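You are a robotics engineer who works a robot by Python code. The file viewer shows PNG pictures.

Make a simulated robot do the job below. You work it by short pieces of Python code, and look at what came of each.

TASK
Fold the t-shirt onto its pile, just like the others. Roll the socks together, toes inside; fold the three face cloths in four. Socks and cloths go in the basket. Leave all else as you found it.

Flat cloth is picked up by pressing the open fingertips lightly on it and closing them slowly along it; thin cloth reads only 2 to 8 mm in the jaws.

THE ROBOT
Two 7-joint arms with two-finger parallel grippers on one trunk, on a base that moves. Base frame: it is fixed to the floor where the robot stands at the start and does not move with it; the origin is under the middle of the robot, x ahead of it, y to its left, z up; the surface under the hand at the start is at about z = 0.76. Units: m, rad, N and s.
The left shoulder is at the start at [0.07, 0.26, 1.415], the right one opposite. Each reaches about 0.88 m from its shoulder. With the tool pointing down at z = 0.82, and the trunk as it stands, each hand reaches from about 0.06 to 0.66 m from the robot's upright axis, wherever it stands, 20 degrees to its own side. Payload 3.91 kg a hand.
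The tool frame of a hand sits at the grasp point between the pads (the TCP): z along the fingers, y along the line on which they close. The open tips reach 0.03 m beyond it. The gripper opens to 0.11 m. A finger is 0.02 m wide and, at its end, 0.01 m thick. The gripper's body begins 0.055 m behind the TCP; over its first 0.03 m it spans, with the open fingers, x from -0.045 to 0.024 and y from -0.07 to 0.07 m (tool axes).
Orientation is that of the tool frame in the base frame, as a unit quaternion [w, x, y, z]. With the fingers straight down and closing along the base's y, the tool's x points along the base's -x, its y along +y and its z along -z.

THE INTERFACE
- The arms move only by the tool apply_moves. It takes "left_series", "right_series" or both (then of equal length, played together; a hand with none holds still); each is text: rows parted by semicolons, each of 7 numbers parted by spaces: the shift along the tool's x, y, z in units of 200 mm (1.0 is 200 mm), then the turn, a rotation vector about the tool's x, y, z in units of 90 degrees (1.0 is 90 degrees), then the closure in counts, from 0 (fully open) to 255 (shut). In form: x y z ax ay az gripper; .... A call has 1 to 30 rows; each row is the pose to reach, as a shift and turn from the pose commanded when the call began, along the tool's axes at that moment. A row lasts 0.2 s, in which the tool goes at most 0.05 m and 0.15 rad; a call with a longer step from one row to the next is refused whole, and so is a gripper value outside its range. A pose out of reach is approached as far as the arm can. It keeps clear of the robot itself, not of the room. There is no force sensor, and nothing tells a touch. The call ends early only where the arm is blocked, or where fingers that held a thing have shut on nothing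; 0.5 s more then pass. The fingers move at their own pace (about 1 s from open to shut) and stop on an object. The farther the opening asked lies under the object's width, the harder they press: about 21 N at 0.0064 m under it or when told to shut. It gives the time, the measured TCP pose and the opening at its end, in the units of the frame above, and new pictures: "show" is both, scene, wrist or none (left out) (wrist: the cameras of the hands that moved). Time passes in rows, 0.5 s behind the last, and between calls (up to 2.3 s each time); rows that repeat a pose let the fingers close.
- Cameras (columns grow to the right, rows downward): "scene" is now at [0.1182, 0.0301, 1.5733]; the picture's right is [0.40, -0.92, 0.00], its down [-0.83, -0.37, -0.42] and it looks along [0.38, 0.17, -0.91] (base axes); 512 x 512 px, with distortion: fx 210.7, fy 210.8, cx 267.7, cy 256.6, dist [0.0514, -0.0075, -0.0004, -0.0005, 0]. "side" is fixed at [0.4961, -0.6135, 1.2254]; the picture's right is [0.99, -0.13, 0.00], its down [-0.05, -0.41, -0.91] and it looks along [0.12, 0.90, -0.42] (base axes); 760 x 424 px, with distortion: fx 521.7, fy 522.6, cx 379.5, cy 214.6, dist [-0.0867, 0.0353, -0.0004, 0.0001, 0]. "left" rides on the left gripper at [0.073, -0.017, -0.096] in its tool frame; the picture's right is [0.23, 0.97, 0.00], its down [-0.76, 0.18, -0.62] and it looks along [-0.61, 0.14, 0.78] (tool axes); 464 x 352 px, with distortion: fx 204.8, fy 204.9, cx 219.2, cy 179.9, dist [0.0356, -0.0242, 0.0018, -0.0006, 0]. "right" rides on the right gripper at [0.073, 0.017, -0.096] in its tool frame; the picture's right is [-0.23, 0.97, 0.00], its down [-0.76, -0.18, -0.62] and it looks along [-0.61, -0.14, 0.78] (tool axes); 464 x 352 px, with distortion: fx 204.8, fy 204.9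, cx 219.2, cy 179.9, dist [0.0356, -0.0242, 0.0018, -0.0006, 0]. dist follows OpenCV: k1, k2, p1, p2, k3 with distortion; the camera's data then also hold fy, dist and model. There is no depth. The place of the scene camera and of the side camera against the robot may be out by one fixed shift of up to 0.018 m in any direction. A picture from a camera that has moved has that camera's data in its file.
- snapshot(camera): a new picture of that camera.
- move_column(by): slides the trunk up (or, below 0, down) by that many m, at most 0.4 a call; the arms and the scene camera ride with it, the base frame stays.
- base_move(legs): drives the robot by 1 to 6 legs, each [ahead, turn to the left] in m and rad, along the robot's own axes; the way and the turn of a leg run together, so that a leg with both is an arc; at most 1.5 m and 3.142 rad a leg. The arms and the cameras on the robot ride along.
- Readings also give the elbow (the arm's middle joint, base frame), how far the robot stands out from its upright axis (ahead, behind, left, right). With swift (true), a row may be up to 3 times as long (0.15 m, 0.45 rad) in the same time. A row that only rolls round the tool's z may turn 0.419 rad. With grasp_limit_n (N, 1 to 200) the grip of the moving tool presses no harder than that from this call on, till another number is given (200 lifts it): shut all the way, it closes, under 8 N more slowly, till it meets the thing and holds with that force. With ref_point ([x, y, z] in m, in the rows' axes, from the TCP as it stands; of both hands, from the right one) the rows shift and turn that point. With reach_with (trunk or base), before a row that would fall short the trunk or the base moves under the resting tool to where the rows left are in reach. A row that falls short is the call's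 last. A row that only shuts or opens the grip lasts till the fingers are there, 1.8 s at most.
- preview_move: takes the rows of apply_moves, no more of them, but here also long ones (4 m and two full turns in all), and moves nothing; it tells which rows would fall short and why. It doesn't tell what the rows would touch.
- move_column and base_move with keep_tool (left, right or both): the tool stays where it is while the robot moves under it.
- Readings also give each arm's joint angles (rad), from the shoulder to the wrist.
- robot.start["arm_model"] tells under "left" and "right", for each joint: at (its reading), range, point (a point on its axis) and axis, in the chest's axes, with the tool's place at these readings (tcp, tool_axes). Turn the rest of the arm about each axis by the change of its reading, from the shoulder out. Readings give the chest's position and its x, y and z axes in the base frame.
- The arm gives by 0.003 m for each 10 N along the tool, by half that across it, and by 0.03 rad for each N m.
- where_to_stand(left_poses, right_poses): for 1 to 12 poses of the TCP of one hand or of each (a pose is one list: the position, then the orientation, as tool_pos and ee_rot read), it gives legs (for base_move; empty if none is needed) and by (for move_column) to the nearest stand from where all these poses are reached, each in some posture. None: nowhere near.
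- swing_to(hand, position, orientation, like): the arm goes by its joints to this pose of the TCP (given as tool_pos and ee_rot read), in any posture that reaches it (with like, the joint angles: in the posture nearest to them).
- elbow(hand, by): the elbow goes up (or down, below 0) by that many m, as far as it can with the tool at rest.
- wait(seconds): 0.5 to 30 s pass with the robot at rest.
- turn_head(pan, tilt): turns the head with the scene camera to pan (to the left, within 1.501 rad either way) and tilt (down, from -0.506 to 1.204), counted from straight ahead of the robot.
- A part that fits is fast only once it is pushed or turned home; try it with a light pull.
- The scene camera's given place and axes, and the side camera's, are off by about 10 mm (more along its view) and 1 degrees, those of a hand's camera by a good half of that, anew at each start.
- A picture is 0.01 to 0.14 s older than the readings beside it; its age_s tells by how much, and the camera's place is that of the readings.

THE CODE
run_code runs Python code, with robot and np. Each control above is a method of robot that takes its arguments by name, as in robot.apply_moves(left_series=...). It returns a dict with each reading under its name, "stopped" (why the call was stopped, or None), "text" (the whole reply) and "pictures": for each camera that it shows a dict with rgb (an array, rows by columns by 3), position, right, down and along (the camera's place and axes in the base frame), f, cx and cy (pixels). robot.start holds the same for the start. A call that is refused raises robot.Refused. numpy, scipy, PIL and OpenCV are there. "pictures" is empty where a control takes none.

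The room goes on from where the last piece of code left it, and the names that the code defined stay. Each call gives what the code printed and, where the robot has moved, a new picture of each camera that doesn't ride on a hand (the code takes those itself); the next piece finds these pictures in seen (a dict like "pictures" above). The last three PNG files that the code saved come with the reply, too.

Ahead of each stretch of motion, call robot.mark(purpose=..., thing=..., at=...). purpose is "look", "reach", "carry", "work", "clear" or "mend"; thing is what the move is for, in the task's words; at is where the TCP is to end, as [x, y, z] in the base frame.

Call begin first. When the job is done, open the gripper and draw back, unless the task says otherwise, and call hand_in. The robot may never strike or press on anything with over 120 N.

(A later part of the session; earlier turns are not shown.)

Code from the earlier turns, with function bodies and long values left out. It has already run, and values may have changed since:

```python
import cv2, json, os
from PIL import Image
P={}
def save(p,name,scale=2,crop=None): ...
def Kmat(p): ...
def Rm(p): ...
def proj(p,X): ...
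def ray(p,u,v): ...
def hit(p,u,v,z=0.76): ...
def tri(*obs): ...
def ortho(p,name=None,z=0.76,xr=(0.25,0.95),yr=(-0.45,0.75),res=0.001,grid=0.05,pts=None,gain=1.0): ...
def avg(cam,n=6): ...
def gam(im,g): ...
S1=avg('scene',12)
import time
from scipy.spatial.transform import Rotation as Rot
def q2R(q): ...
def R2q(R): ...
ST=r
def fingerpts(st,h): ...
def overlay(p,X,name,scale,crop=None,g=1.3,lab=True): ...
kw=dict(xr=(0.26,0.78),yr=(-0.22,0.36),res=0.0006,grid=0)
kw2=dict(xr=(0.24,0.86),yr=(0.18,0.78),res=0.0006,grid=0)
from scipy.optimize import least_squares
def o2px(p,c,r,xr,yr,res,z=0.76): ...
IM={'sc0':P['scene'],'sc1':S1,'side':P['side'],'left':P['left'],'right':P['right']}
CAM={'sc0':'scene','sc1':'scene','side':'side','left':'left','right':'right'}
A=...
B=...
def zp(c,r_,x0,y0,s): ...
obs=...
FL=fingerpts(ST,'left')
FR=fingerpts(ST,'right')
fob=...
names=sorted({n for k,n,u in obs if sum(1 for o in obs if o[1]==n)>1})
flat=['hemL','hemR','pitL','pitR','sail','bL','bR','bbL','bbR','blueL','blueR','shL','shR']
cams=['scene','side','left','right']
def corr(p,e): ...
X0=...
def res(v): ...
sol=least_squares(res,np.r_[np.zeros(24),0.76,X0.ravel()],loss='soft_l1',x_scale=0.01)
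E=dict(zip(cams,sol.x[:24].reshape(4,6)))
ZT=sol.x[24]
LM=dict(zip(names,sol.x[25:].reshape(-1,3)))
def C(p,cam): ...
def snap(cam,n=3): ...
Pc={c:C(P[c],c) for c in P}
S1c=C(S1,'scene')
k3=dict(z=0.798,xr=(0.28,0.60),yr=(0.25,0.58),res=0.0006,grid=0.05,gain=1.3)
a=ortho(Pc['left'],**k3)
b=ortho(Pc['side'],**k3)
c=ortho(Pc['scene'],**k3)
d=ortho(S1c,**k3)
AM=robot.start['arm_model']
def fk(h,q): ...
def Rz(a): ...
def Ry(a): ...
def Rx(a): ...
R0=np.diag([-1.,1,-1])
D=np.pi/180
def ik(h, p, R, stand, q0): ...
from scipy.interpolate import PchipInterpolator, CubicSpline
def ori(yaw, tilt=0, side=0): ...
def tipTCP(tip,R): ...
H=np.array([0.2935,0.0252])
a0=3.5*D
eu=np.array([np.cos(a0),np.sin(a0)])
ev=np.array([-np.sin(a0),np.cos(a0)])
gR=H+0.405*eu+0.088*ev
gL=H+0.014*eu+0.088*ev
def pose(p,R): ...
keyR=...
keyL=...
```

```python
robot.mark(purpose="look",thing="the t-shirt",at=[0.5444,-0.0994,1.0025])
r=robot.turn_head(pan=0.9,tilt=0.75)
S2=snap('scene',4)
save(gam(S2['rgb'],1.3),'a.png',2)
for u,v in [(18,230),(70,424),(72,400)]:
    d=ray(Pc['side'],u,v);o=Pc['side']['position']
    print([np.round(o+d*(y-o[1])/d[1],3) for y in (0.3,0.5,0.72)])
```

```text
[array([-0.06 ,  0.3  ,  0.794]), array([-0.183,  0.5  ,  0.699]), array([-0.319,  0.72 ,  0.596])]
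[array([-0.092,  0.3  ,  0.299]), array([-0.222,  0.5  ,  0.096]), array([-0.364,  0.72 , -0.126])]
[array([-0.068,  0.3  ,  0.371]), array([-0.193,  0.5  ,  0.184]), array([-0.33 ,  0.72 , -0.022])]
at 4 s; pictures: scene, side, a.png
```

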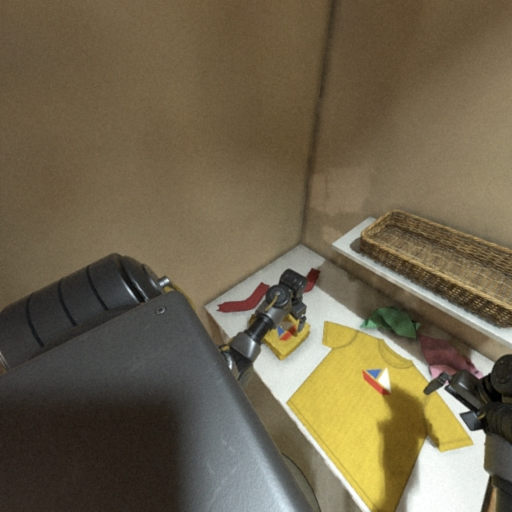

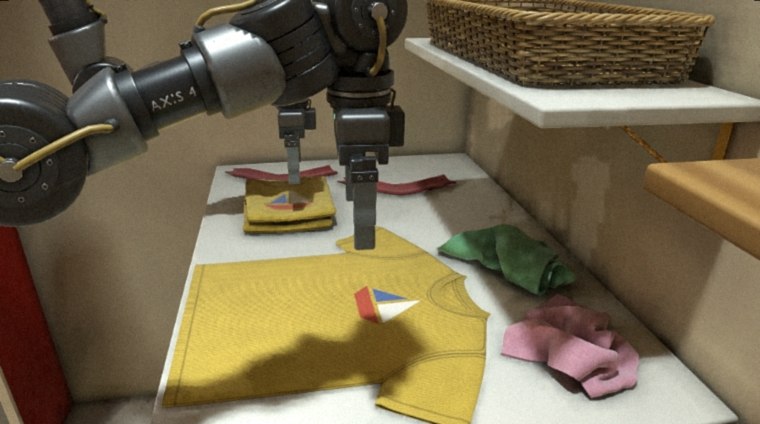

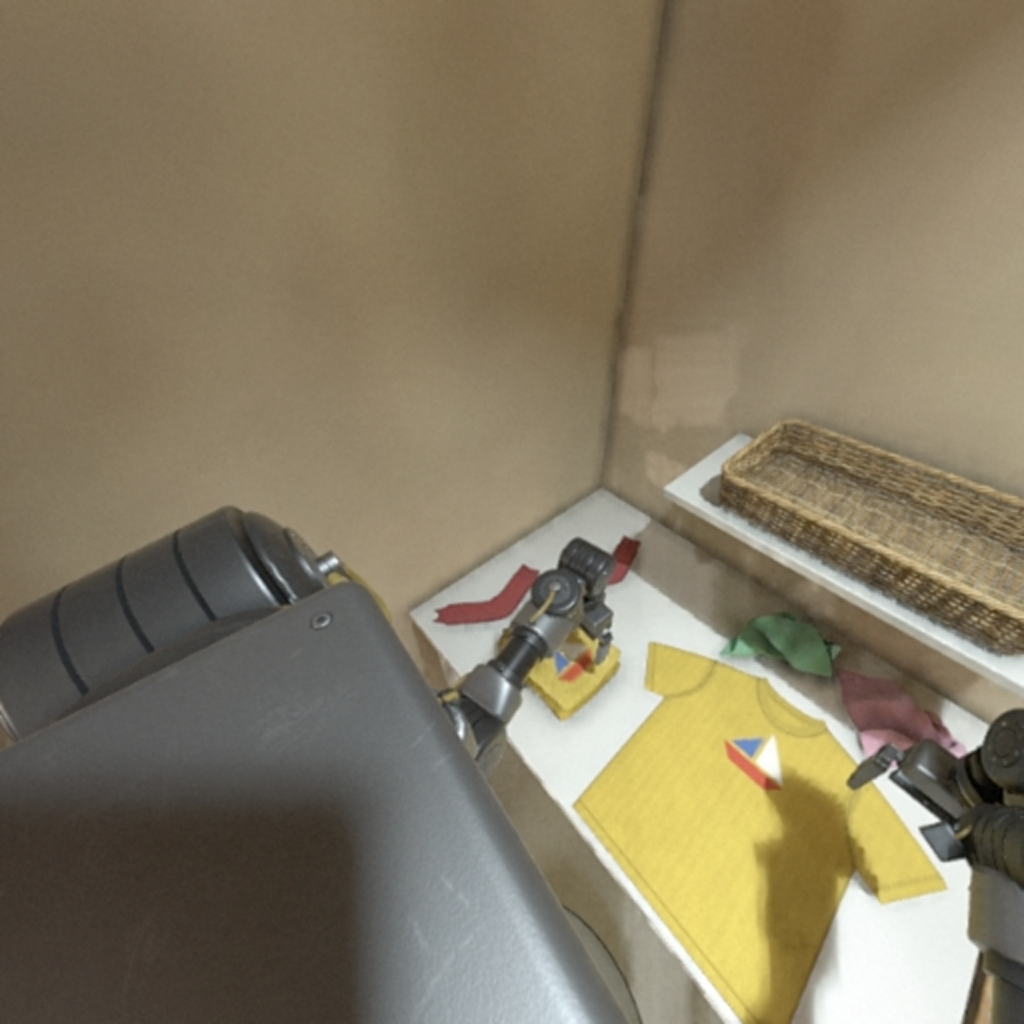

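```python
def ikopt(h,p,R,stand,q0,w0=0.02):
    Rb=Rz(stand[2]);o=np.array([stand[0],stand[1],stand[3]])
    pc=Rb.T@(np.array(p)-o);Rc=Rb.T@R;rg=np.array(AM[h]['range']);q0=np.clip(np.array(q0,float),rg[:,0]+1e-3,rg[:,1]-1e-3)
    def f(q):
        t,Rt,pts,axs=fk(h,q)
        m=np.minimum(q-rg[:,0],rg[:,1]-q)
        return np.r_[100*(pc-t),30*Rot.from_matrix(Rc@Rt.T).as_rotvec(),0.3*np.maximum(0,0.35-m),w0*(q-q0)]
    s=least_squares(f,q0,bounds=(rg[:,0],rg[:,1]),xtol=1e-4,ftol=1e-5,max_nfev=40)
    q=s.x;t,Rt,pts,axs=fk(h,q)
    return q,np.linalg.norm(s.fun[:6])/100,np.vstack([pts,t])@Rb.T+o
def interp(keys,n):
    out=[]
    for (p0,Ra),(p1,Rb) in zip(keys[:-1],keys[1:]):
        for s in np.linspace(0,1,n+1)[1:]:
            out.append((p0+(p1-p0)*s,Rot.from_rotvec(s*Rot.from_matrix(Rb@Ra.T).as_rotvec()).as_matrix()@Ra))
    return [keys[0]]+out
def margin(h,q):
    rg=np.array(AM[h]['range']);m=np.minimum(q-rg[:,0],rg[:,1]-q);return round(m.min(),2),int(m.argmin())+1
def K(tip,yaw,tilt=0,side=0):
    R=ori(yaw,tilt,side);return (tipTCP(tip,R),R)
keyR=[K([*gR,0.76],3.5,15),K([0.66,-0.14,1.10],-86,0,55),K([0.33,-0.14,0.77],-86,0,20)]
keyL=[K([*gL,0.76],3.5,0),K([0.64,0.25,1.10],-86,0,55),K([0.31,0.25,0.77],-86,0,20)]
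t0=time.time()
for stand in [(0.04,0.01,15*D,1.28),(0.0,0.0,20*D,1.25),(0.03,0.08,10*D,1.28),(0.04,0.12,0,1.28),(0.02,0.06,15*D,1.27)]:
    print(stand)
    for h,ks in(('left',keyL),('right',keyR)):
        q=ST[h+'_joint angles'];o=[]
        for i,(p,R) in enumerate(interp(ks,3)):
            q,e,pts=ikopt(h,p,R,stand,q);o.append((margin(h,q),round(e,3)))
            if i%3==0: print('  ',h,np.round(q,2),round(e,4),'elbow',np.round(pts[3],2),'wrist',np.round(pts[5],2))
print(time.time()-t0)
```

```text
(0.04, 0.01, 0.2617993877991494, 1.28)
   left [-0.05  0.03 -0.8   1.99 -0.04 -1.93  0.64] 0.0 elbow [0.04 0.27 0.9 ] wrist [0.3  0.11 0.98]
   left [ 0.61 -0.03 -0.41  2.01 -0.17 -1.65 -1.14] 0.0 elbow [0.28 0.32 0.99] wrist [0.46 0.24 1.23]
   left [-0.14  0.44 -0.76  2.24  0.16 -1.54 -1.05] 0.0 elbow [-0.02  0.41  0.93] wrist [0.23 0.24 0.98]
   right [ 0.78 -0.15 -0.55  0.75 -0.38 -1.27  1.1 ] 0.0 elbow [ 0.43 -0.08  1.03] wrist [0.64 0.13 0.97]
   right [ 0.41  0.1   0.03  2.39 -0.19 -1.86  1.9 ] 0.0 elbow [ 0.36 -0.22  0.95] wrist [ 0.48 -0.15  1.23]
   right [-0.48 -0.1   0.21  2.4  -1.47 -1.55  3.  ] 0.005 elbow [ 0.02 -0.23  0.93] wrist [ 0.26 -0.15  0.98]
(0.0, 0.0, 0.3490658503988659, 1.25)
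   left [ 0.07 -0.07 -0.79  1.91  0.   -2.01  0.5 ] 0.0007 elbow [0.04 0.24 0.88] wrist [0.3  0.11 0.98]
   left [ 0.76 -0.13 -0.49  1.77  0.17 -1.57 -1.45] 0.0 elbow [0.26 0.3  1.  ] wrist [0.46 0.24 1.23]
   left [-0.02  0.27 -0.71  2.18  0.29 -1.68 -1.37] 0.0 elbow [-0.04  0.35  0.88] wrist [0.23 0.24 0.98]
   right [ 0.81 -0.1  -0.41  0.76 -0.31 -1.34  0.97] 0.0 elbow [ 0.41 -0.07  1.01] wrist [0.64 0.13 0.97]
   right [ 0.51  0.2   0.06  2.33 -0.07 -1.91  1.83] 0.0 elbow [ 0.38 -0.22  0.94] wrist [ 0.48 -0.15  1.23]
   right [-0.49  0.24 -0.15  2.45 -0.62 -1.64  2.72] 0.0 elbow [ 0.05 -0.35  0.91] wrist [ 0.25 -0.15  0.98]
(0.03, 0.08, 0.17453292519943295, 1.28)
   left [ 0.01 -0.02 -0.92  1.9  -0.03 -1.92  0.83] 0.0 elbow [0.08 0.32 0.9 ] wrist [0.3  0.11 0.98]
   left [ 0.72  0.09 -0.67  2.01 -0.07 -1.72 -0.89] 0.0 elbow [0.31 0.41 1.01] wrist [0.46 0.24 1.23]
   left [ 0.08  0.48 -1.08  2.21 -0.07 -1.64 -0.46] 0.0 elbow [0.07 0.51 0.93] wrist [0.23 0.24 0.98]
   right [ 0.74 -0.12 -0.51  0.81 -0.4  -1.28  1.  ] 0.0 elbow [ 0.4  -0.06  1.02] wrist [0.64 0.13 0.97]
   right [ 0.44  0.05  0.12  2.31  0.06 -1.79  1.49] 0.0 elbow [ 0.33 -0.15  0.95] wrist [ 0.48 -0.15  1.23]
   right [-0.6  -0.05  0.19  2.37 -0.55 -1.4   2.06] 0.0 elbow [-0.04 -0.18  0.95] wrist [ 0.25 -0.15  0.98]
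(0.04, 0.12, 0, 1.28)
   left [-0.01  0.   -0.93  1.94 -0.03 -1.93  1.02] 0.0 elbow [0.12 0.36 0.9 ] wrist [0.3  0.11 0.98]
   left [ 0.75  0.26 -0.76  2.17 -0.   -1.87 -0.73] 0.0 elbow [0.38 0.46 1.02] wrist [0.46 0.24 1.23]
   left [ 0.19  0.54 -1.3   2.26 -0.15 -1.72 -0.02] 0.0 elbow [0.18 0.55 0.95] wrist [0.23 0.24 0.98]
   right [ 0.84 -0.23 -0.64  0.61 -0.48 -1.15  1.04] 0.0 elbow [ 0.4  -0.04  1.06] wrist [0.64 0.13 0.97]
   right [ 0.5  -0.04  0.02  2.19  0.19 -1.74  1.31] 0.0 elbow [ 0.32 -0.13  0.96] wrist [ 0.48 -0.15  1.23]
   right [-0.45  0.29 -0.41  2.33  0.77 -1.45  1.22] 0.0 elbow [-0.02 -0.24  0.94] wrist [ 0.25 -0.15  0.98]
(0.02, 0.06, 0.2617993877991494, 1.27)
   left [ 0.04 -0.05 -0.91  1.88 -0.01 -1.95  0.72] 0.0 elbow [0.06 0.29 0.89] wrist [0.3  0.11 0.98]
   left [ 0.72 -0.04 -0.56  1.91 -0.23 -1.65 -0.92] 0.0 elbow [0.29 0.37 1.  ] wrist [0.46 0.24 1.23]
   left [ 0.02  0.39 -0.92  2.2  -0.01 -1.64 -0.76] 0.0 elbow [0.01 0.45 0.91] wrist [0.23 0.24 0.98]
   right [ 0.7  -0.09 -0.42  0.91 -0.27 -1.36  0.87] 0.0 elbow [ 0.4  -0.06  1.  ] wrist [0.64 0.13 0.97]
   right [ 0.45  0.11  0.15  2.35  0.04 -1.85  1.56] 0.0 elbow [ 0.35 -0.17  0.94] wrist [ 0.48 -0.15  1.23]
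   right [-0.58  0.36 -0.12  2.41 -0.52 -1.45  2.62] 0.0 elbow [ 0.03 -0.34  0.96] wrist [ 0.25 -0.15  0.98]
2.730053186416626
at 4 s; pictures: none, as the robot has not moved
```

```python
from scipy.interpolate import CubicHermiteSpline
CMD={}; OP={'left':0.11,'right':0.11}
def s2pose(s):
    R=ori(*s[3:6]);return tipTCP(s[:3],R),R
def meas(st,h,ref=None):
    R=q2R(st[h+'_ee_rot']);p=np.array(st[h+'_tool_pos'])+0.03*R[:,2]
    y,t,s=Rot.from_matrix(R@R0.T).as_euler('ZYX',degrees=True);t=-t
    if ref is not None:
        c=[np.array([y,t,s]),np.array([y+180,180-t,s+180])]
        c=[a+360*np.round((np.array(ref[3:6])-a)/360) for a in c]
        y,t,s=min(c,key=lambda a:np.abs(a-np.array(ref[3:6])).sum())
    return np.array([*p,y,t,s,st[h+'_opening']])
def sync(st):
    global ST;ST=st
    for h in('left','right'):
        m=meas(st,h,CMD.get(h));m[6]=OP[h];CMD[h]=m
def report(r):
    global ST;ST=r
    print('t',r['t'],'stopped:',r['stopped'],'base',r['robot x, y, heading'],'chest z',r['chest position'][2])
    for h in('left','right'):
        print(' ',h,'tip',np.round(meas(r,h,CMD.get(h)),4),'err mm',np.round((meas(r,h,CMD.get(h))-CMD[h])[:3]*1000,1),'q',np.round(r[h+'_joint angles'],2),'elb',r[h+'_elbow'])
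def traj(s0,keys,n):
    T=[0];V=[np.array(s0,float)]
    for k in keys:
        v=V[-1].copy()
        for i,x in enumerate(k[1:]):
            if x is not None: v[i]=x
        T.append(k[0]);V.append(v)
    T=np.array(T,float);V=np.array(V)
    dV=PchipInterpolator(T,V).derivative()(T);dV[0]*=0.4;dV[-1]*=0.2
    return CubicHermiteSpline(T,V,dV)(np.minimum(np.arange(1,n+1),T[-1]))
def rows(s0,S):
    p0,Ra=s2pose(s0);out=[];pp,Rp=p0,Ra;mx=[0,0]
    for s in S:
        p,R=s2pose(s)
        mx=[max(mx[0],np.linalg.norm(p-pp)),max(mx[1],Rot.from_matrix(Rp.T@R).magnitude())];pp,Rp=p,R
        d=Ra.T@(p-p0)/0.2;w=Rot.from_matrix(Ra.T@R).as_rotvec()/(np.pi/2)
        out.append(' '.join('%.5f'%x for x in(*d,*w))+' %d'%int(round(np.clip(255*(1-s[6]/0.11),0,255))))
    return '; '.join(out),mx
def stand(st=None):
    st=st or ST;b=st['robot x, y, heading'];return (st['chest position'][0],st['chest position'][1],b[2],st['chest position'][2])
def go(left=None,right=None,preview=False,show=None,**kw):
    ks={h:k for h,k in(('left',left),('right',right)) if k}
    n=int(np.ceil(max(k[-1][0] for k in ks.values())));a={};S={}
    for h,k in ks.items():
        S[h]=traj(CMD[h],k,n);a[h+'_series'],mx=rows(CMD[h],S[h])
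        if preview or mx[0]>0.05 or mx[1]>0.15: print(h,'max step',np.round(mx,3))
    if preview:
        print(robot.preview_move(**a)['text']);return S
    if show: a['show']=show
    r=robot.apply_moves(**a,**kw)
    for h in ks: CMD[h]=S[h][-1].copy();OP[h]=S[h][-1][6]
    report(r)
    if r['stopped']: print(r['text']);sync(r)
    return r
def tcp(s): return [round(float(x),3) for x in s2pose(np.array(s,float))[0]]
sync(r);print(CMD)
robot.mark(purpose="reach",thing="the t-shirt",at=tcp([*gR,0.76,3.5,15,0]))
r=robot.base_move(legs=[[0.015,0.34]]);sync(r);report(r)
r=robot.turn_head(pan=-0.1,tilt=0.9);sync(r)
L=[(10,0.31,0.14,0.935,3.5,8,0,0.05)];Rr=[(10,0.60,0.12,0.96,3.5,15,0,0.05)]
go(L,Rr,preview=True)
```

```text
{'left': array([ 0.4578,  0.3678,  0.8586,  0.1146, -0.    ,  0.    ,  0.11  ]), 'right': array([ 0.5444, -0.0993,  0.9725,  0.1146,  0.0001,  0.1146,  0.11  ])}
t 5.6 stopped: None base [0.0131, 0.0023, 0.339] chest z 1.4152
  left tip [ 0.3253  0.5012  0.8587 19.339   0.      0.      0.11  ] err mm [0. 0. 0.] q [ 0.16  0.04  0.3   1.61 -0.08 -1.77 -0.22] elb [0.073, 0.322, 1.047]
  right tip [ 0.5611  0.0887  0.9728 19.339   0.      0.      0.11  ] err mm [0. 0. 0.] q [ 0.47 -0.15 -0.3   1.5   0.03 -1.99  0.31] elb [0.329, -0.095, 1.096]
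left max step [0.05  0.042]
right max step [0.006 0.051]
left hand would fall short: row 2, 3, 4, 5, 6, 7, 8, 9, 10 (row 2: the arm would meet the robot's body; short by 0.033 m and 0.035 rad; another posture of the arm reaches the last pose; with reach_with the robot looks for a place from which the rows are in reach)
at 7 s; pictures: scene, side
```

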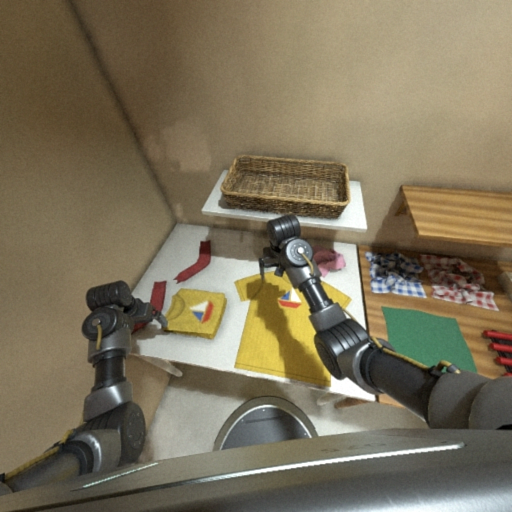

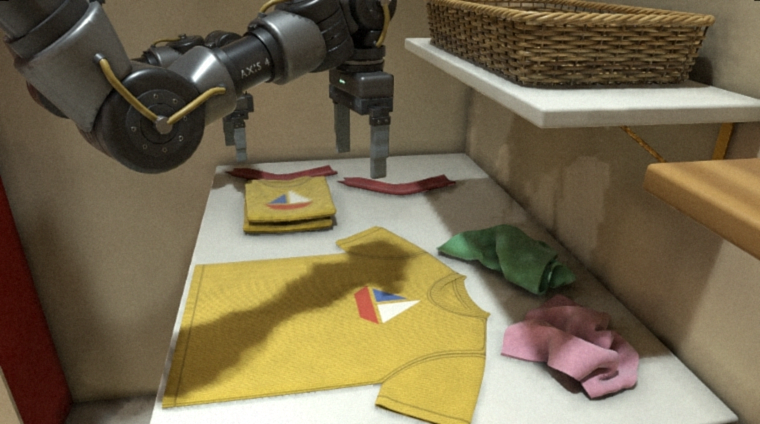

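```python
S3=snap('scene',4)
ortho(S3,'a.png',xr=(0.2,0.95),yr=(-0.3,0.78))
for L in ([(20,0.31,0.14,0.935,3.5,8,0,0.05)],[(14,0.31,0.14,0.86,3.5,0,0,0.05)],[(14,0.36,0.16,0.935,19,8,0,0.05)],[(14,0.31,0.14,0.935,3.5,0,-15,0.05)],[(14,0.31,0.14,0.935,3.5,0,0,0.05)],[(18,0.302,0.114,0.775,3.5,0,0,0.05)]):
    print(L);go(L,None,preview=True)
```

```text
[(20, 0.31, 0.14, 0.935, 3.5, 8, 0, 0.05)]
left max step [0.025 0.021]
left hand would fall short: row 2, 3, 4, 5, 6, 7, 8, 9, 10, 11, 12, 13, 14, 15, 16, 17, 18, 19, 20 (row 2: the arm would meet the robot's body; short by 0.006 m and 0.0 rad; another posture of the arm reaches the last pose; with reach_with the robot looks for a place from which the rows are in reach)
[(14, 0.31, 0.14, 0.86, 3.5, 0, 0, 0.05)]
left max step [0.035 0.027]
left hand would fall short: row 3, 4, 5, 6, 7, 8, 9, 10, 11, 12, 13, 14 (row 3: the arm would meet the robot's body; short by 0.025 m and 0.017 rad; another posture of the arm reaches the last pose; with reach_with the robot looks for a place from which the rows are in reach)
[(14, 0.36, 0.16, 0.935, 19, 8, 0, 0.05)]
left max step [0.034 0.013]
left hand would fall short: row 2, 3, 4, 5, 6, 7, 8, 9, 10, 11, 12, 13, 14 (row 2: the arm would meet the robot's body; short by 0.015 m and 0.0 rad; another posture of the arm reaches the last pose; with reach_with the robot looks for a place from which the rows are in reach)
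[(14, 0.31, 0.14, 0.935, 3.5, 0, -15, 0.05)]
left max step [0.035 0.037]
left hand would fall short: row 2, 3, 4, 5, 6, 7, 8, 9, 10, 11, 12, 13, 14 (row 2: the arm would meet the robot's body; short by 0.018 m and 0.017 rad; another posture of the arm reaches the last pose; with reach_with the robot looks for a place from which the rows are in reach)
[(14, 0.31, 0.14, 0.935, 3.5, 0, 0, 0.05)]
left max step [0.036 0.027]
left hand would fall short: row 2, 3, 4, 5, 6, 7, 8, 9, 10, 11, 12, 13, 14 (row 2: the arm would meet the robot's body; short by 0.02 m and 0.017 rad; another posture of the arm reaches the last pose; with reach_with the robot looks for a place from which the rows are in reach)
[(18, 0.302, 0.114, 0.775, 3.5, 0, 0, 0.05)]
left max step [0.03  0.021]
every row is in reach
at 7 s; pictures: scene, side, a.png
```

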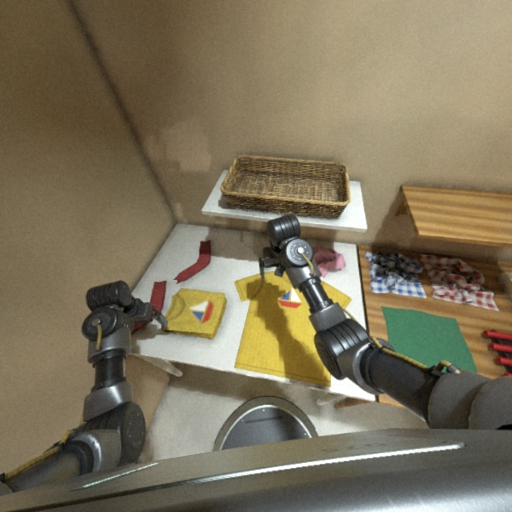

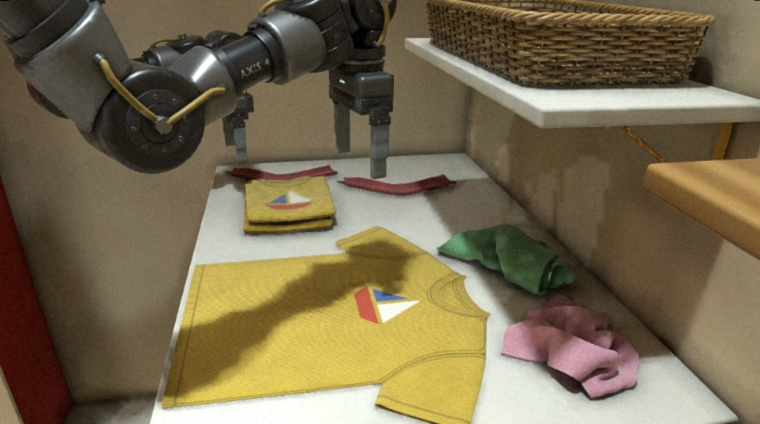

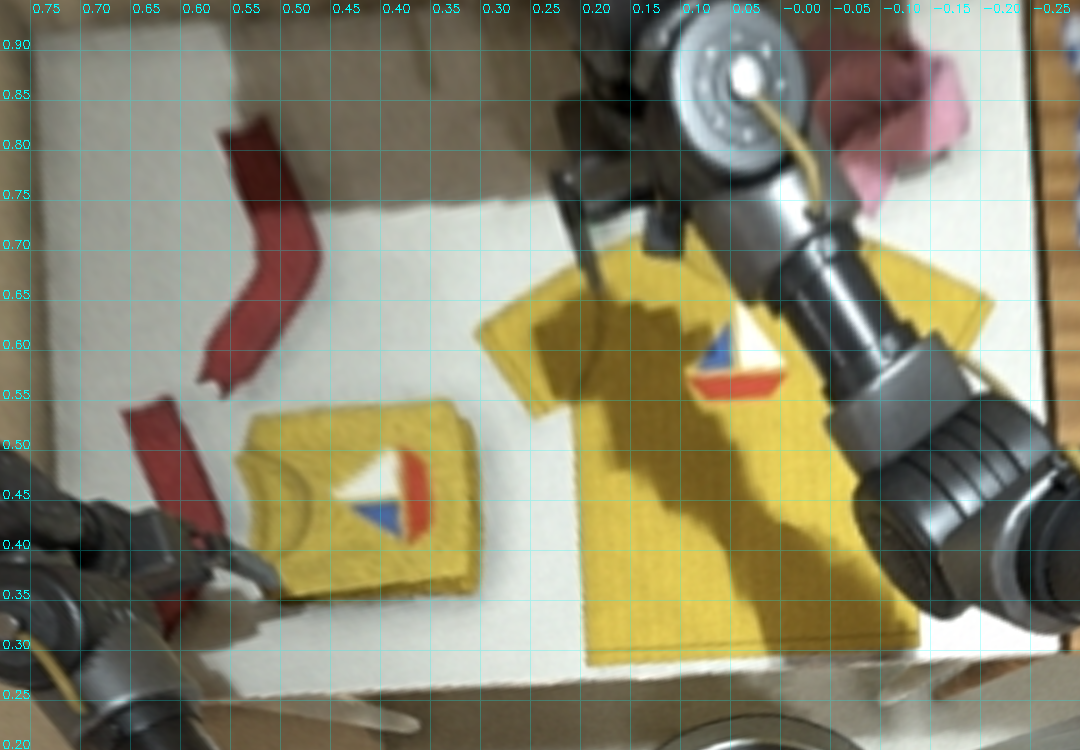

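```python
def ikp(h,s,std,q0,q2min=0.25,w0=0.02):
    p,R=s2pose(np.array(s,float))
    Rb=Rz(std[2]);o=np.array([std[0],std[1],std[3]])
    pc=Rb.T@(p-o);Rc=Rb.T@R;rg=np.array(AM[h]['range']);q0=np.clip(np.array(q0,float),rg[:,0]+1e-3,rg[:,1]-1e-3)
    def f(q):
        t,Rt,pts,axs=fk(h,q);m=np.minimum(q-rg[:,0],rg[:,1]-q)
        return np.r_[100*(pc-t),30*Rot.from_matrix(Rc@Rt.T).as_rotvec(),0.3*np.maximum(0,0.35-m),0.5*max(0,q2min-q[1]),w0*(q-q0)]
    s_=least_squares(f,q0,bounds=(rg[:,0],rg[:,1]),xtol=1e-4,ftol=1e-5,max_nfev=60)
    q=s_.x;t,Rt,pts,axs=fk(h,q)
    return q,np.linalg.norm(s_.fun[:6])/100,np.vstack([pts,t])@Rb.T+o
def swing(h,s,like=None):
    p,R=s2pose(np.array(s,float));a=dict(hand=h,position=[float(x) for x in p],orientation=[float(x) for x in R2q(R)])
    if like is not None: a['like']=[float(x) for x in like]
    r=robot.swing_to(**a);CMD[h]=np.array([*s[:6],OP[h]],float);report(r)
    if r['stopped']: print(r['text']);sync(r)
    return r
sd=stand();print(sd)
sL=[0.305,0.116,0.925,3.5,5,0]
for z in (1.415,):
    q,e,pts=ikp('left',sL,sd,[0.1,0.4,-1,2,-0.3,-1.8,0.8],0.35);print(np.round(q,2),e,pts[3])
qL=q
for cz in (1.28,1.25):
    sd2=(*sd[:3],cz)
    q,e,pts=ikp('left',[*gL,0.76,3.5,5,0],sd2,qL,0.35);print(np.round(q,2),e,pts[3])
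    q,e,pts=ikp('right',[*gR,0.76,3.5,15,0],sd2,ST['right_joint angles'],-0.1);print(np.round(q,2),e,pts[3])
```

```text
(0.0147, 0.0026, 0.338, 1.4152)
[ 0.32  0.14 -1.32  1.98  0.73 -1.98  0.36] 2.4137413049532026e-05 [0.1069 0.3342 1.0582]
[ 0.27  0.13 -1.31  1.91  0.76 -1.89  0.3 ] 2.072926624445724e-05 [0.0888 0.3255 0.9164]
[ 0.79 -0.1  -0.47  0.72 -0.31 -1.26  1.02] 1.6685906657755342e-06 [ 0.4192 -0.0761  1.0354]
[ 0.33  0.14 -1.35  1.99  0.75 -1.98  0.37] 2.3690222249796256e-05 [0.1089 0.3355 0.8939]
[ 0.77 -0.1  -0.42  0.85 -0.31 -1.38  0.99] 1.2234664736233744e-06 [ 0.4153 -0.0797  0.9995]
at 7 s; pictures: none, as the robot has not moved
```

```python
sL=[0.305,0.116,0.93,3.5,15,0]
q,e,pts=ikp('left',sL,sd,qL,0.3);print(np.round(q,2),e,pts[3])
robot.mark(purpose="reach",thing="the t-shirt",at=tcp([*gL,0.76,3.5,15,0]))
r=swing('left',sL,q)
L=[(5,0.303,0.114,0.92,3.5,15,0,0.05)];Rr=[(5,0.61,0.125,0.94,3.5,15,0,0.05)]
go(L,Rr,preview=True)
```

```text
[ 0.34  0.22 -1.41  2.08  0.52 -1.83  0.65] 1.215719296431448e-05 [0.0986 0.3641 1.0623]
t 10.4 stopped: None base [0.0131, 0.0023, 0.338] chest z 1.4157
  left tip [ 0.3046  0.116   0.9296  3.5855 15.1737 -0.0152  0.11  ] err mm [-0.4 -0.  -0.4] q [ 0.32  0.22 -1.39  2.08  0.47 -1.83  0.68] elb [0.094, 0.363, 1.061]
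  right tip [ 0.5613  0.0882  0.9727 19.339   0.0192  0.1129  0.11  ] err mm [-0.1 -0.1  0. ] q [ 0.47 -0.15 -0.3   1.5   0.03 -1.99  0.31] elb [0.329, -0.095, 1.096]
left max step [0.003 0.   ]
right max step [0.017 0.102]
every row is in reach
at 10 s; pictures: scene, side
```

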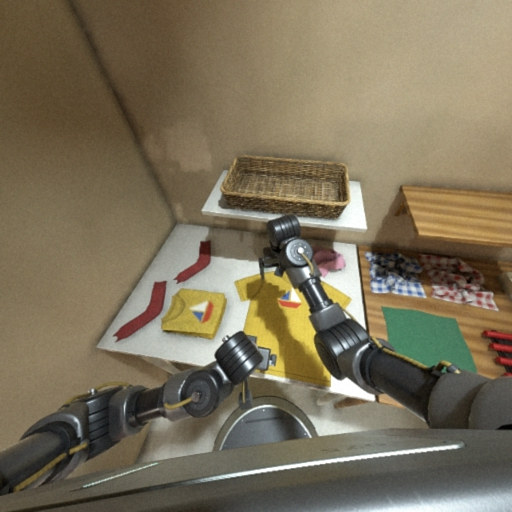

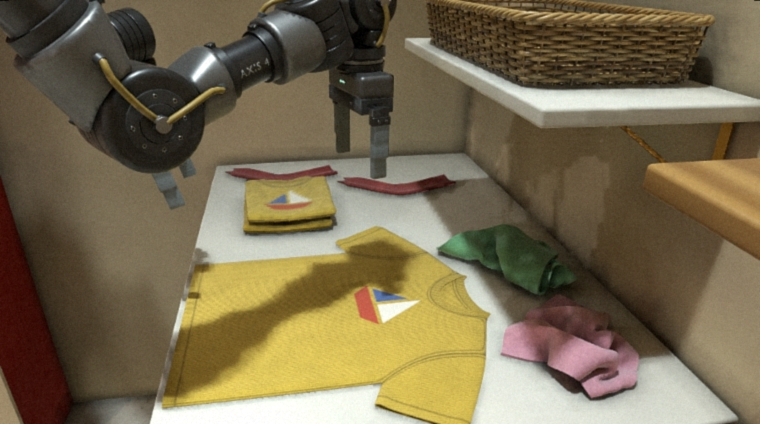

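```python
r=go(L,Rr)
r=robot.move_column(by=-0.13);sync(r);report(r)
L=[(7,*gL,0.772,3.5,15,0,0.05)];Rr=[(7,*gR,0.772,3.5,15,0,0.05)]
S=go(L,Rr,preview=True)
```

```text
t 11.8 stopped: None base [0.0131, 0.0023, 0.338] chest z 1.4157
  left tip [ 0.3031  0.1142  0.9198  3.6011 15.1701 -0.1328  0.0505] err mm [ 0.1  0.2 -0.2] q [ 0.3   0.22 -1.39  2.06  0.47 -1.8   0.68] elb [0.089, 0.362, 1.059]
  right tip [ 0.61    0.1246  0.9399  3.4515 14.9505  0.1251  0.0497] err mm [ 0.  -0.4 -0.1] q [ 0.52 -0.08 -0.54  1.34  0.16 -1.64  0.65] elb [0.349, -0.108, 1.103]
t 14.0 stopped: None base [0.0131, 0.0023, 0.338] chest z 1.286
  left tip [ 0.3026  0.1138  0.7904  3.4835 15.1707 -0.1171  0.0505] err mm [0. 0. 0.] q [ 0.31  0.22 -1.4   2.06  0.47 -1.8   0.68] elb [0.089, 0.362, 0.93]
  right tip [ 0.6102  0.1246  0.8105  3.4361 14.9539  0.2427  0.0497] err mm [0. 0. 0.] q [ 0.52 -0.08 -0.51  1.34  0.04 -1.64  0.74] elb [0.349, -0.109, 0.973]
left max step [0.004 0.001]
right max step [0.018 0.001]
every row is in reach
at 14 s; pictures: scene, side
```

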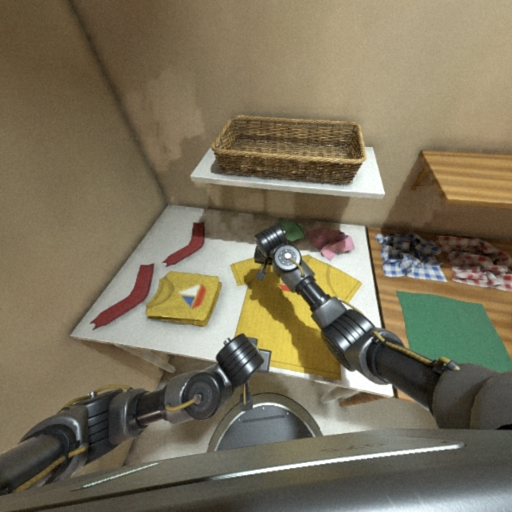

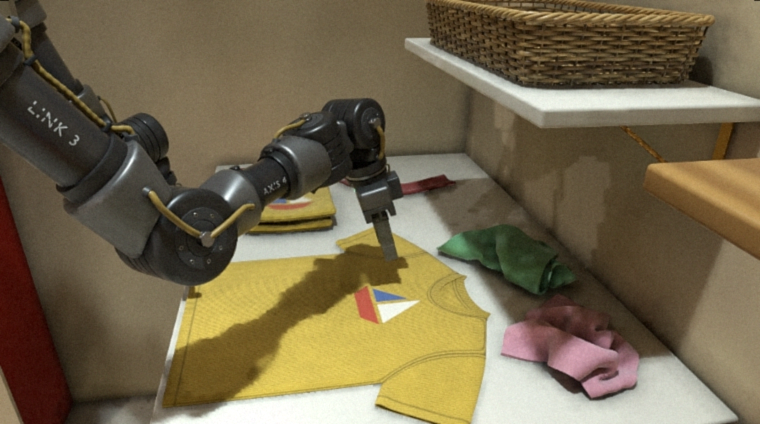

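```python
gL=H+0.023*eu+0.087*ev; gR=H+0.410*eu+0.087*ev
L=[(6,*gL,0.772,3.5,15,0,0.05),(9,*gL,0.7615)];Rr=[(6,*gR,0.772,3.5,15,0,0.05),(9,*gR,0.7615)]
r=go(L,Rr,show='wrist')
def wr(r=None,name='a.png',g=1.3,sc=1.3,hands=('left','right')):
    ims=[]
    for h in hands:
        p=r['pictures'][h] if r is not None and h in r['pictures'] else robot.snapshot(camera=h)['pictures'][h]
        ims.append(cv2.resize(gam(p['rgb'],g),None,fx=sc,fy=sc,interpolation=cv2.INTER_CUBIC))
    Image.fromarray(np.hstack(ims)).save(name)
wr(r)
```

```text
t 16.3 stopped: None base [0.0131, 0.0023, 0.338] chest z 1.2858
  left tip [ 0.3115  0.1133  0.7644  3.569  14.9501  0.1097  0.0504] err mm [ 0.4 -0.1  2.9] q [ 0.26  0.2  -1.34  1.96  0.49 -1.71  0.6 ] elb [0.076, 0.349, 0.923]
  right tip [ 0.6975  0.1372  0.7654  3.4992 15.1672 -0.2347  0.0496] err mm [0.1 0.1 3.9] q [ 0.77 -0.17 -0.38  0.7   0.08 -1.26  0.61] elb [0.404, -0.057, 1.039]
at 17 s; pictures: scene, side, a.png
```

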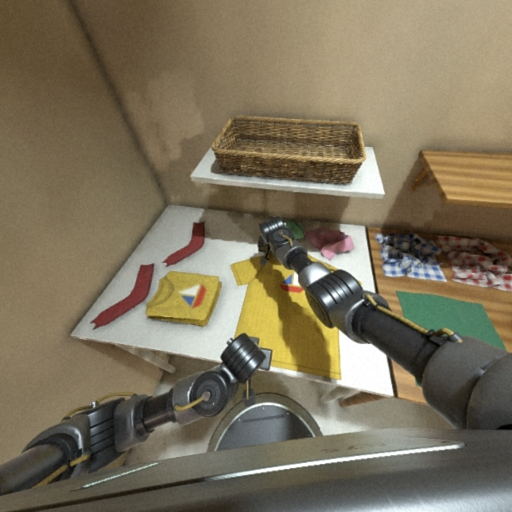

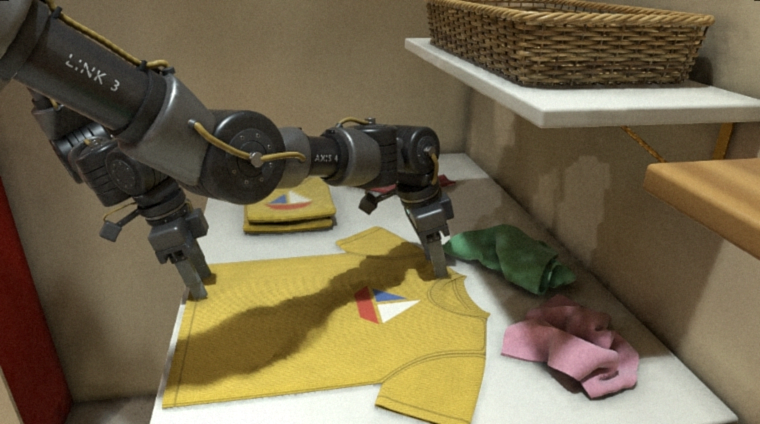

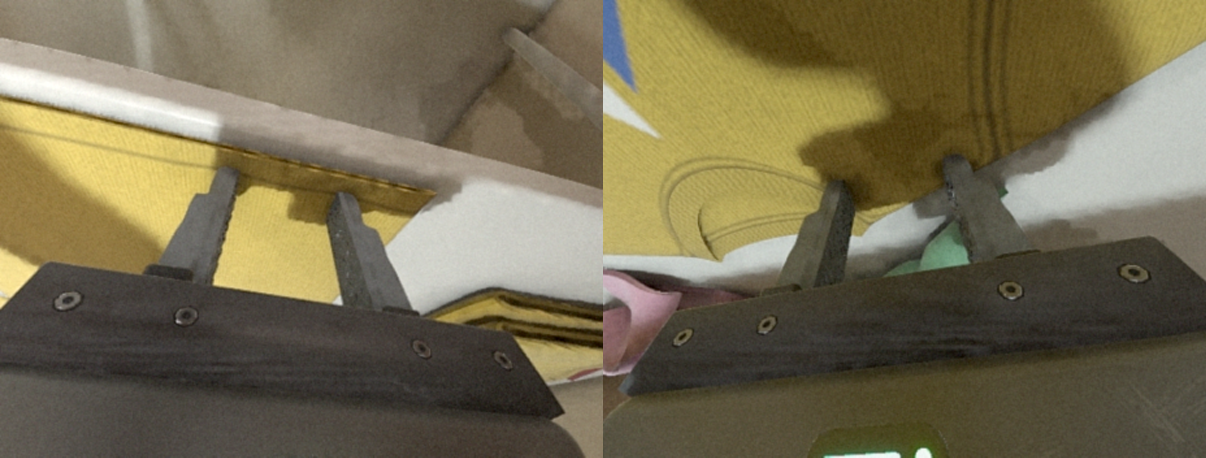

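```python
robot.mark(purpose="work",thing="the t-shirt",at=tcp(CMD['right']))
r=go([(8,None,None,0.7625,None,None,None,0.0),(10,)],[(8,None,None,0.763,None,None,None,0.0),(10,)],show='wrist')
wr(r)
def two(keys,span):
    # keys: (row,cx,cy,z,theta,tiltL,tiltR,side); right hand is ahead along theta
    L=[];Rr=[]
    for k in keys:
        n,cx,cy,z,th,tl,tr,sdv=k;d=span/2*np.array([np.cos(th*D),np.sin(th*D)])
        L.append((n,cx-d[0],cy-d[1],z,th,tl,sdv));Rr.append((n,cx+d[0],cy+d[1],z,th,tr,sdv))
    return L,Rr
def dense(k0,keys):
    Kk=np.array([k0]+list(keys),float);T=Kk[:,0]
    dV=PchipInterpolator(T,Kk[:,1:]).derivative()(T);dV[0]*=0.4;dV[-1]*=0.2
    f=CubicHermiteSpline(T,Kk[:,1:],dV)
    return [(i,*f(i)) for i in range(1,int(T[-1])+1)]
c0=(gL+gR)/2;SPAN=np.linalg.norm(gR-gL)
k0=(0,*c0,0.763,3.5,15,15,0)
lift=[(4,0.497,0.125,0.80,2,15,15,0),(11,0.475,0.12,0.90,-18,15,15,8),(19,0.50,0.10,1.02,-50,12,12,32),(28,0.58,0.07,1.115,-80,6,6,55)]
L,Rr=two(dense(k0,lift),SPAN)
S=go(L,Rr,preview=True)
```

```text
t 31.5 stopped: None base [0.0131, 0.0023, 0.338] chest z 1.2856
  left tip [ 0.3115  0.1132  0.7644  3.6153 14.9394 -0.2429  0.0053] err mm [ 0.4 -0.3  1.9] q [ 0.25  0.2  -1.33  1.96  0.48 -1.71  0.6 ] elb [0.074, 0.349, 0.923]
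  right tip [ 0.6973  0.1377  0.7656  3.7352 15.2792 -0.2699  0.004 ] err mm [-0.1  0.6  2.6] q [ 0.76 -0.17 -0.39  0.7   0.08 -1.26  0.61] elb [0.403, -0.057, 1.038]
left max step [0.026 0.086]
right max step [0.022 0.086]
left hand would fall short: row 9, 10, 11, 12, 13, 14, 15, 16, 17, 18, 19, 20, 21, 22, 23, 24, 25, 26, 27, 28 (row 9: joint 6 at its end (1 is at the shoulder); short by 0.017 m and 0.052 rad; another posture of the arm reaches the last pose; with reach_with the robot looks for a place from which the rows are in reach)
at 32 s; pictures: scene, side, a.png
```

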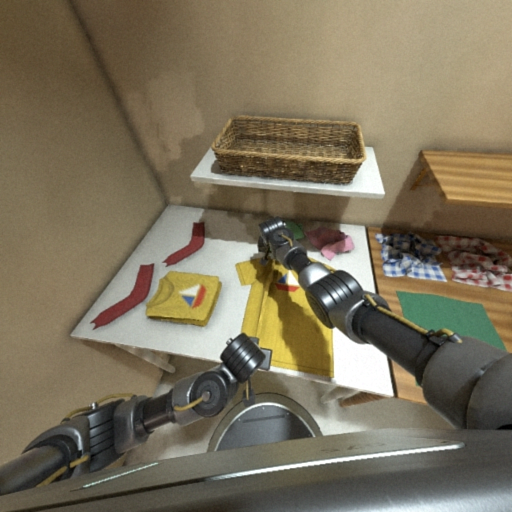

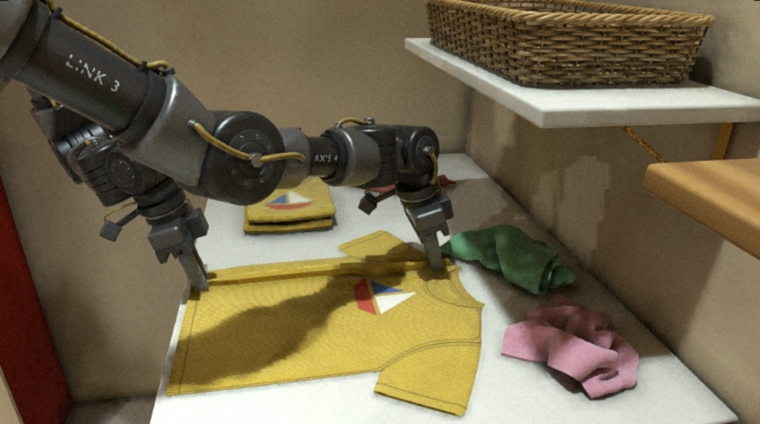

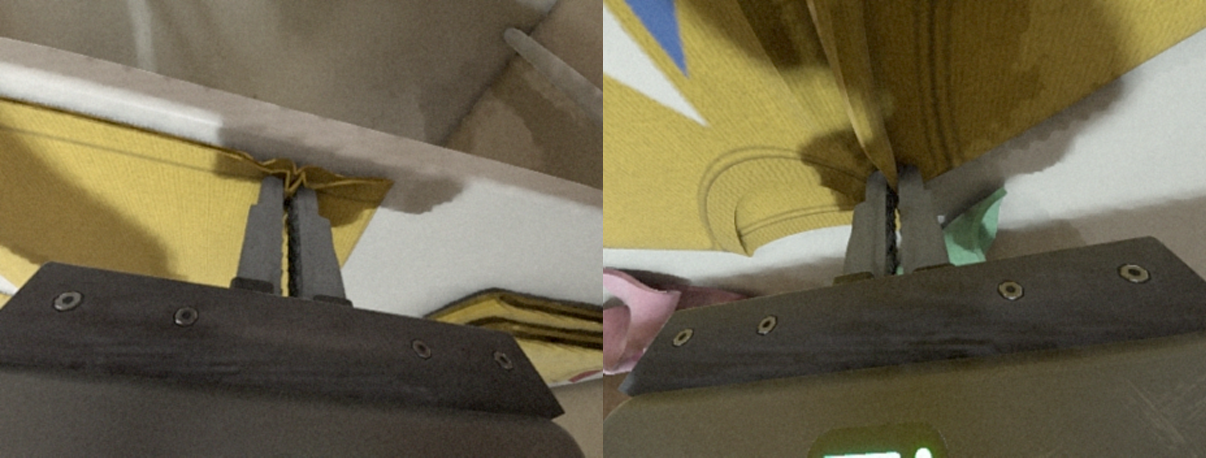

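```python
pl=avg('left',4);pr=avg('right',4)
a=overlay(pl,None,None,6,(150,95,310,185),1.8);b=overlay(pr,None,None,6,(150,85,310,175),1.8)
Image.fromarray(np.vstack([a,b])).save('a.png')
for lift in ([(4,0.497,0.125,0.80,2,18,15,0),(11,0.485,0.12,0.89,-22,32,15,5),(19,0.51,0.10,1.01,-52,30,12,32),(28,0.59,0.07,1.115,-80,10,6,58)],
             [(4,0.497,0.125,0.80,2,18,15,0),(11,0.495,0.12,0.87,-25,25,15,5),(19,0.54,0.10,0.98,-58,20,12,35),(28,0.60,0.07,1.115,-80,6,6,60)]):
    L,Rr=two(dense(k0,lift),SPAN)
    S=go(L,Rr,preview=True)
```

```text
left max step [0.027 0.089]
right max step [0.022 0.087]
left hand would fall short: row 13, 14, 15, 16, 17, 18, 19, 20, 21, 22, 23, 24, 25, 26, 27, 28 (row 13: the arm would meet the robot's body; short by 0.007 m and 0.017 rad; another posture of the arm reaches the last pose; with reach_with the robot looks for a place from which the rows are in reach)
left max step [0.025 0.087]
right max step [0.021 0.097]
left hand would fall short: row 14, 15, 16, 17, 18, 19, 20, 21, 22, 23, 24, 25, 26, 27, 28 (row 14: the arm would meet the robot's body; short by 0.02 m and 0.07 rad; another posture of the arm reaches the last pose; with reach_with the robot looks for a place from which the rows are in reach)
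at 32 s; pictures: scene, side, a.png
```

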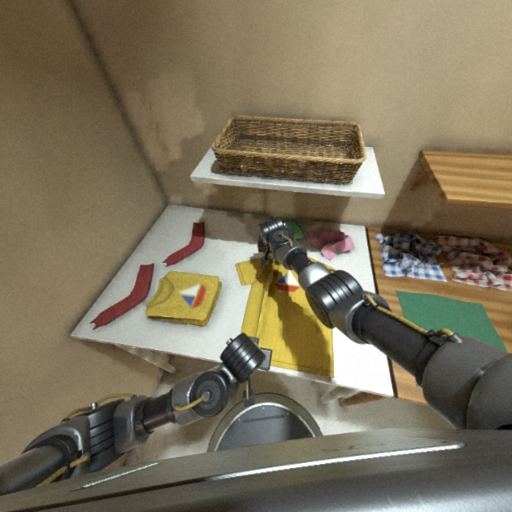

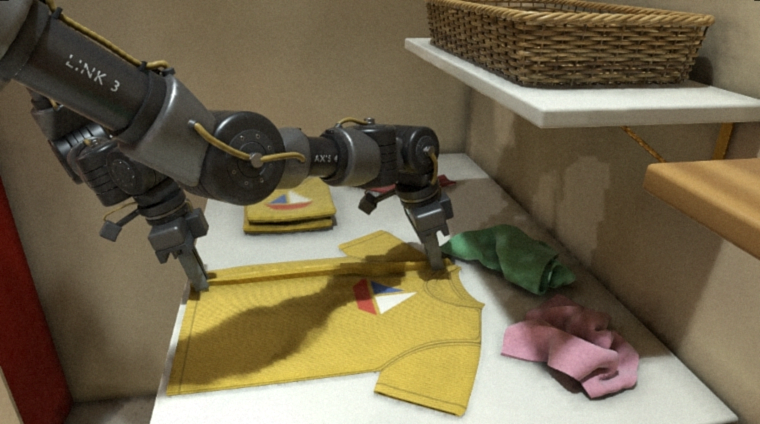

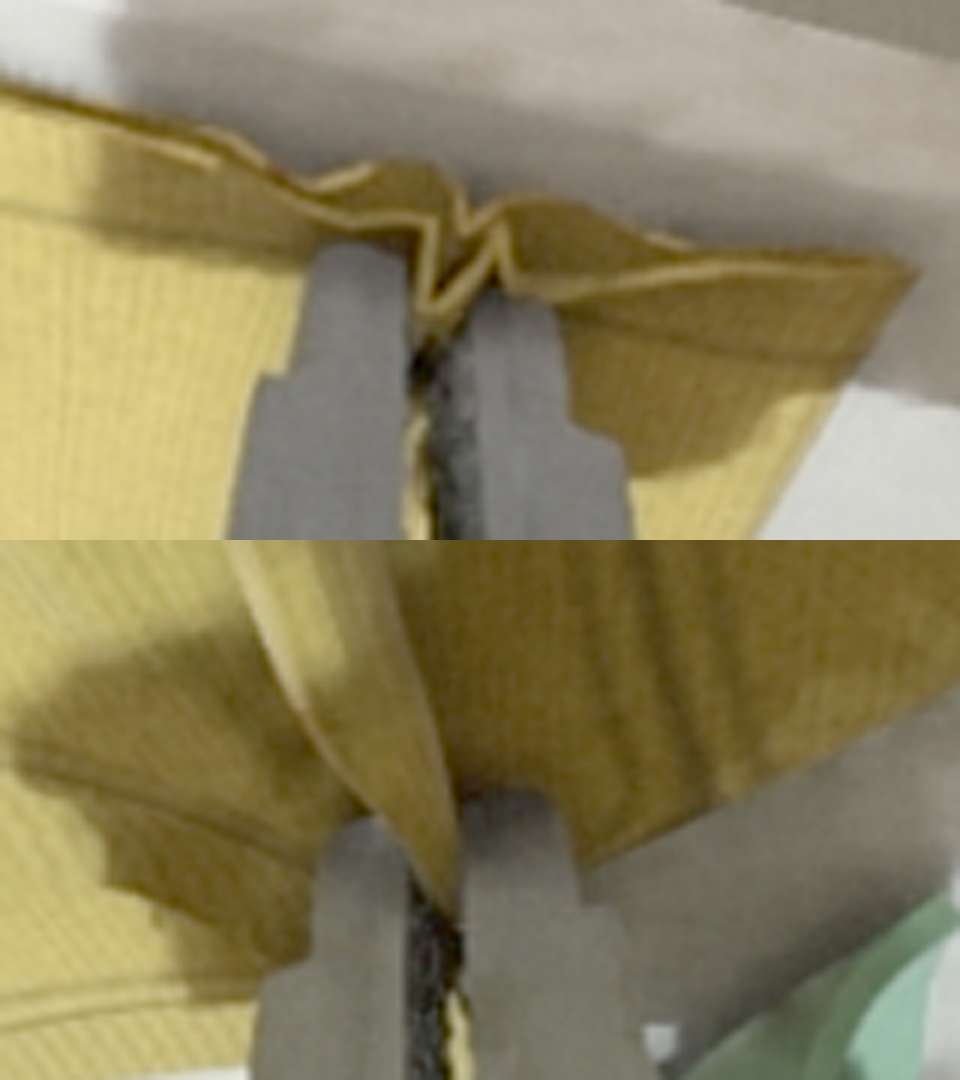

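```python
def simq(h,S,std=None,q0=None,verbose=0):
    std=std or stand();q=np.array(q0 if q0 is not None else ST[h+'_joint angles']);Q=[]
    for i,s in enumerate(S):
        p,R=s2pose(s);q,e,pts=ik(h,p,R,std,q);Q.append(q)
        if verbose and (i%verbose==verbose-1 or i==len(S)-1): print(h[0],i+1,np.round(q,2),round(e,3),'elb',np.round(pts[3],2),'wr',np.round(pts[5],2))
    return np.array(Q)
Q=simq('left',S['left'],verbose=2);Q=simq('right',S['right'],verbose=4)
```

```text
l 2 [ 0.29  0.23 -1.39  2.02  0.47 -1.74  0.66] 0.0 elb [0.08 0.36 0.93] wr [0.25 0.11 0.99]
l 4 [ 0.35  0.26 -1.44  2.1   0.45 -1.78  0.73] 0.0 elb [0.09 0.38 0.94] wr [0.24 0.12 1.01]
l 6 [ 0.37  0.31 -1.44  2.19  0.42 -1.78  0.69] 0.0 elb [0.09 0.4  0.94] wr [0.23 0.13 1.03]
l 8 [ 0.34  0.38 -1.38  2.28  0.46 -1.75  0.46] 0.0 elb [0.08 0.42 0.95] wr [0.22 0.17 1.04]
l 10 [ 0.28  0.42 -1.25  2.35  0.62 -1.74  0.04] 0.0 elb [0.05 0.43 0.95] wr [0.22 0.21 1.06]
l 12 [ 0.29  0.42 -1.16  2.39  0.75 -1.8  -0.29] 0.0 elb [0.06 0.43 0.95] wr [0.23 0.23 1.08]
l 14 [ 0.37  0.42 -1.13  2.39  0.74 -1.86 -0.43] 0.0 elb [0.08 0.44 0.96] wr [0.25 0.25 1.1 ]
l 16 [ 0.47  0.42 -1.12  2.38  0.69 -1.87 -0.51] 0.0 elb [0.11 0.45 0.97] wr [0.27 0.25 1.12]
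l 18 [ 0.55  0.42 -1.12  2.35  0.64 -1.85 -0.58] 0.0 elb [0.14 0.46 0.99] wr [0.29 0.25 1.14]
l 20 [ 0.62  0.4  -1.1   2.31  0.62 -1.82 -0.68] 0.0 elb [0.16 0.46 1.  ] wr [0.31 0.25 1.16]
l 22 [ 0.7   0.36 -1.08  2.27  0.6  -1.79 -0.8 ] 0.0 elb [0.19 0.45 1.02] wr [0.33 0.25 1.18]
l 24 [ 0.76  0.32 -1.05  2.21  0.59 -1.74 -0.93] 0.0 elb [0.21 0.45 1.03] wr [0.35 0.24 1.2 ]
l 26 [ 0.79  0.28 -1.01  2.16  0.59 -1.68 -1.07] 0.0 elb [0.23 0.44 1.04] wr [0.37 0.24 1.22]
l 28 [ 0.8   0.25 -0.99  2.13  0.59 -1.64 -1.14] 0.0 elb [0.23 0.43 1.04] wr [0.38 0.24 1.22]
r 4 [ 0.72 -0.14 -0.4   0.92  0.1  -1.43  0.61] 0.0 elb [ 0.4  -0.07  1.02] wr [0.63 0.13 1.01]
r 8 [ 0.65 -0.06 -0.41  1.19  0.21 -1.63  0.7 ] 0.0 elb [ 0.39 -0.1   1.  ] wr [0.63 0.09 1.05]
r 12 [ 0.57  0.07 -0.45  1.53  0.36 -1.84  0.88] 0.0 elb [ 0.39 -0.16  0.98] wr [0.6  0.03 1.09]
r 16 [ 0.45  0.19 -0.38  1.9   0.48 -1.87  1.02] 0.0 elb [ 0.36 -0.22  0.96] wr [ 0.56 -0.06  1.13]
r 20 [ 0.37  0.33 -0.38  2.18  0.53 -1.82  1.26] 0.0 elb [ 0.35 -0.27  0.96] wr [ 0.5  -0.11  1.16]
r 24 [ 0.4   0.51 -0.42  2.38  0.41 -1.79  1.71] 0.0 elb [ 0.37 -0.33  0.99] wr [ 0.46 -0.14  1.2 ]
r 28 [ 0.45  0.6  -0.43  2.46  0.23 -1.79  2.02] 0.0 elb [ 0.39 -0.36  1.01] wr [ 0.44 -0.14  1.22]
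at 32 s; pictures: none, as the robot has not moved
```

```python
lift=[(4,0.495,0.125,0.795,0,17,15,0),(13,0.455,0.115,0.85,-32,22,15,10)]
L,Rr=two(dense(k0,lift),SPAN)
S=go(L,Rr,preview=True)
```

```text
left max step [0.016 0.078]
right max step [0.021 0.08 ]
every row is in reach
at 32 s; pictures: scene, side
```

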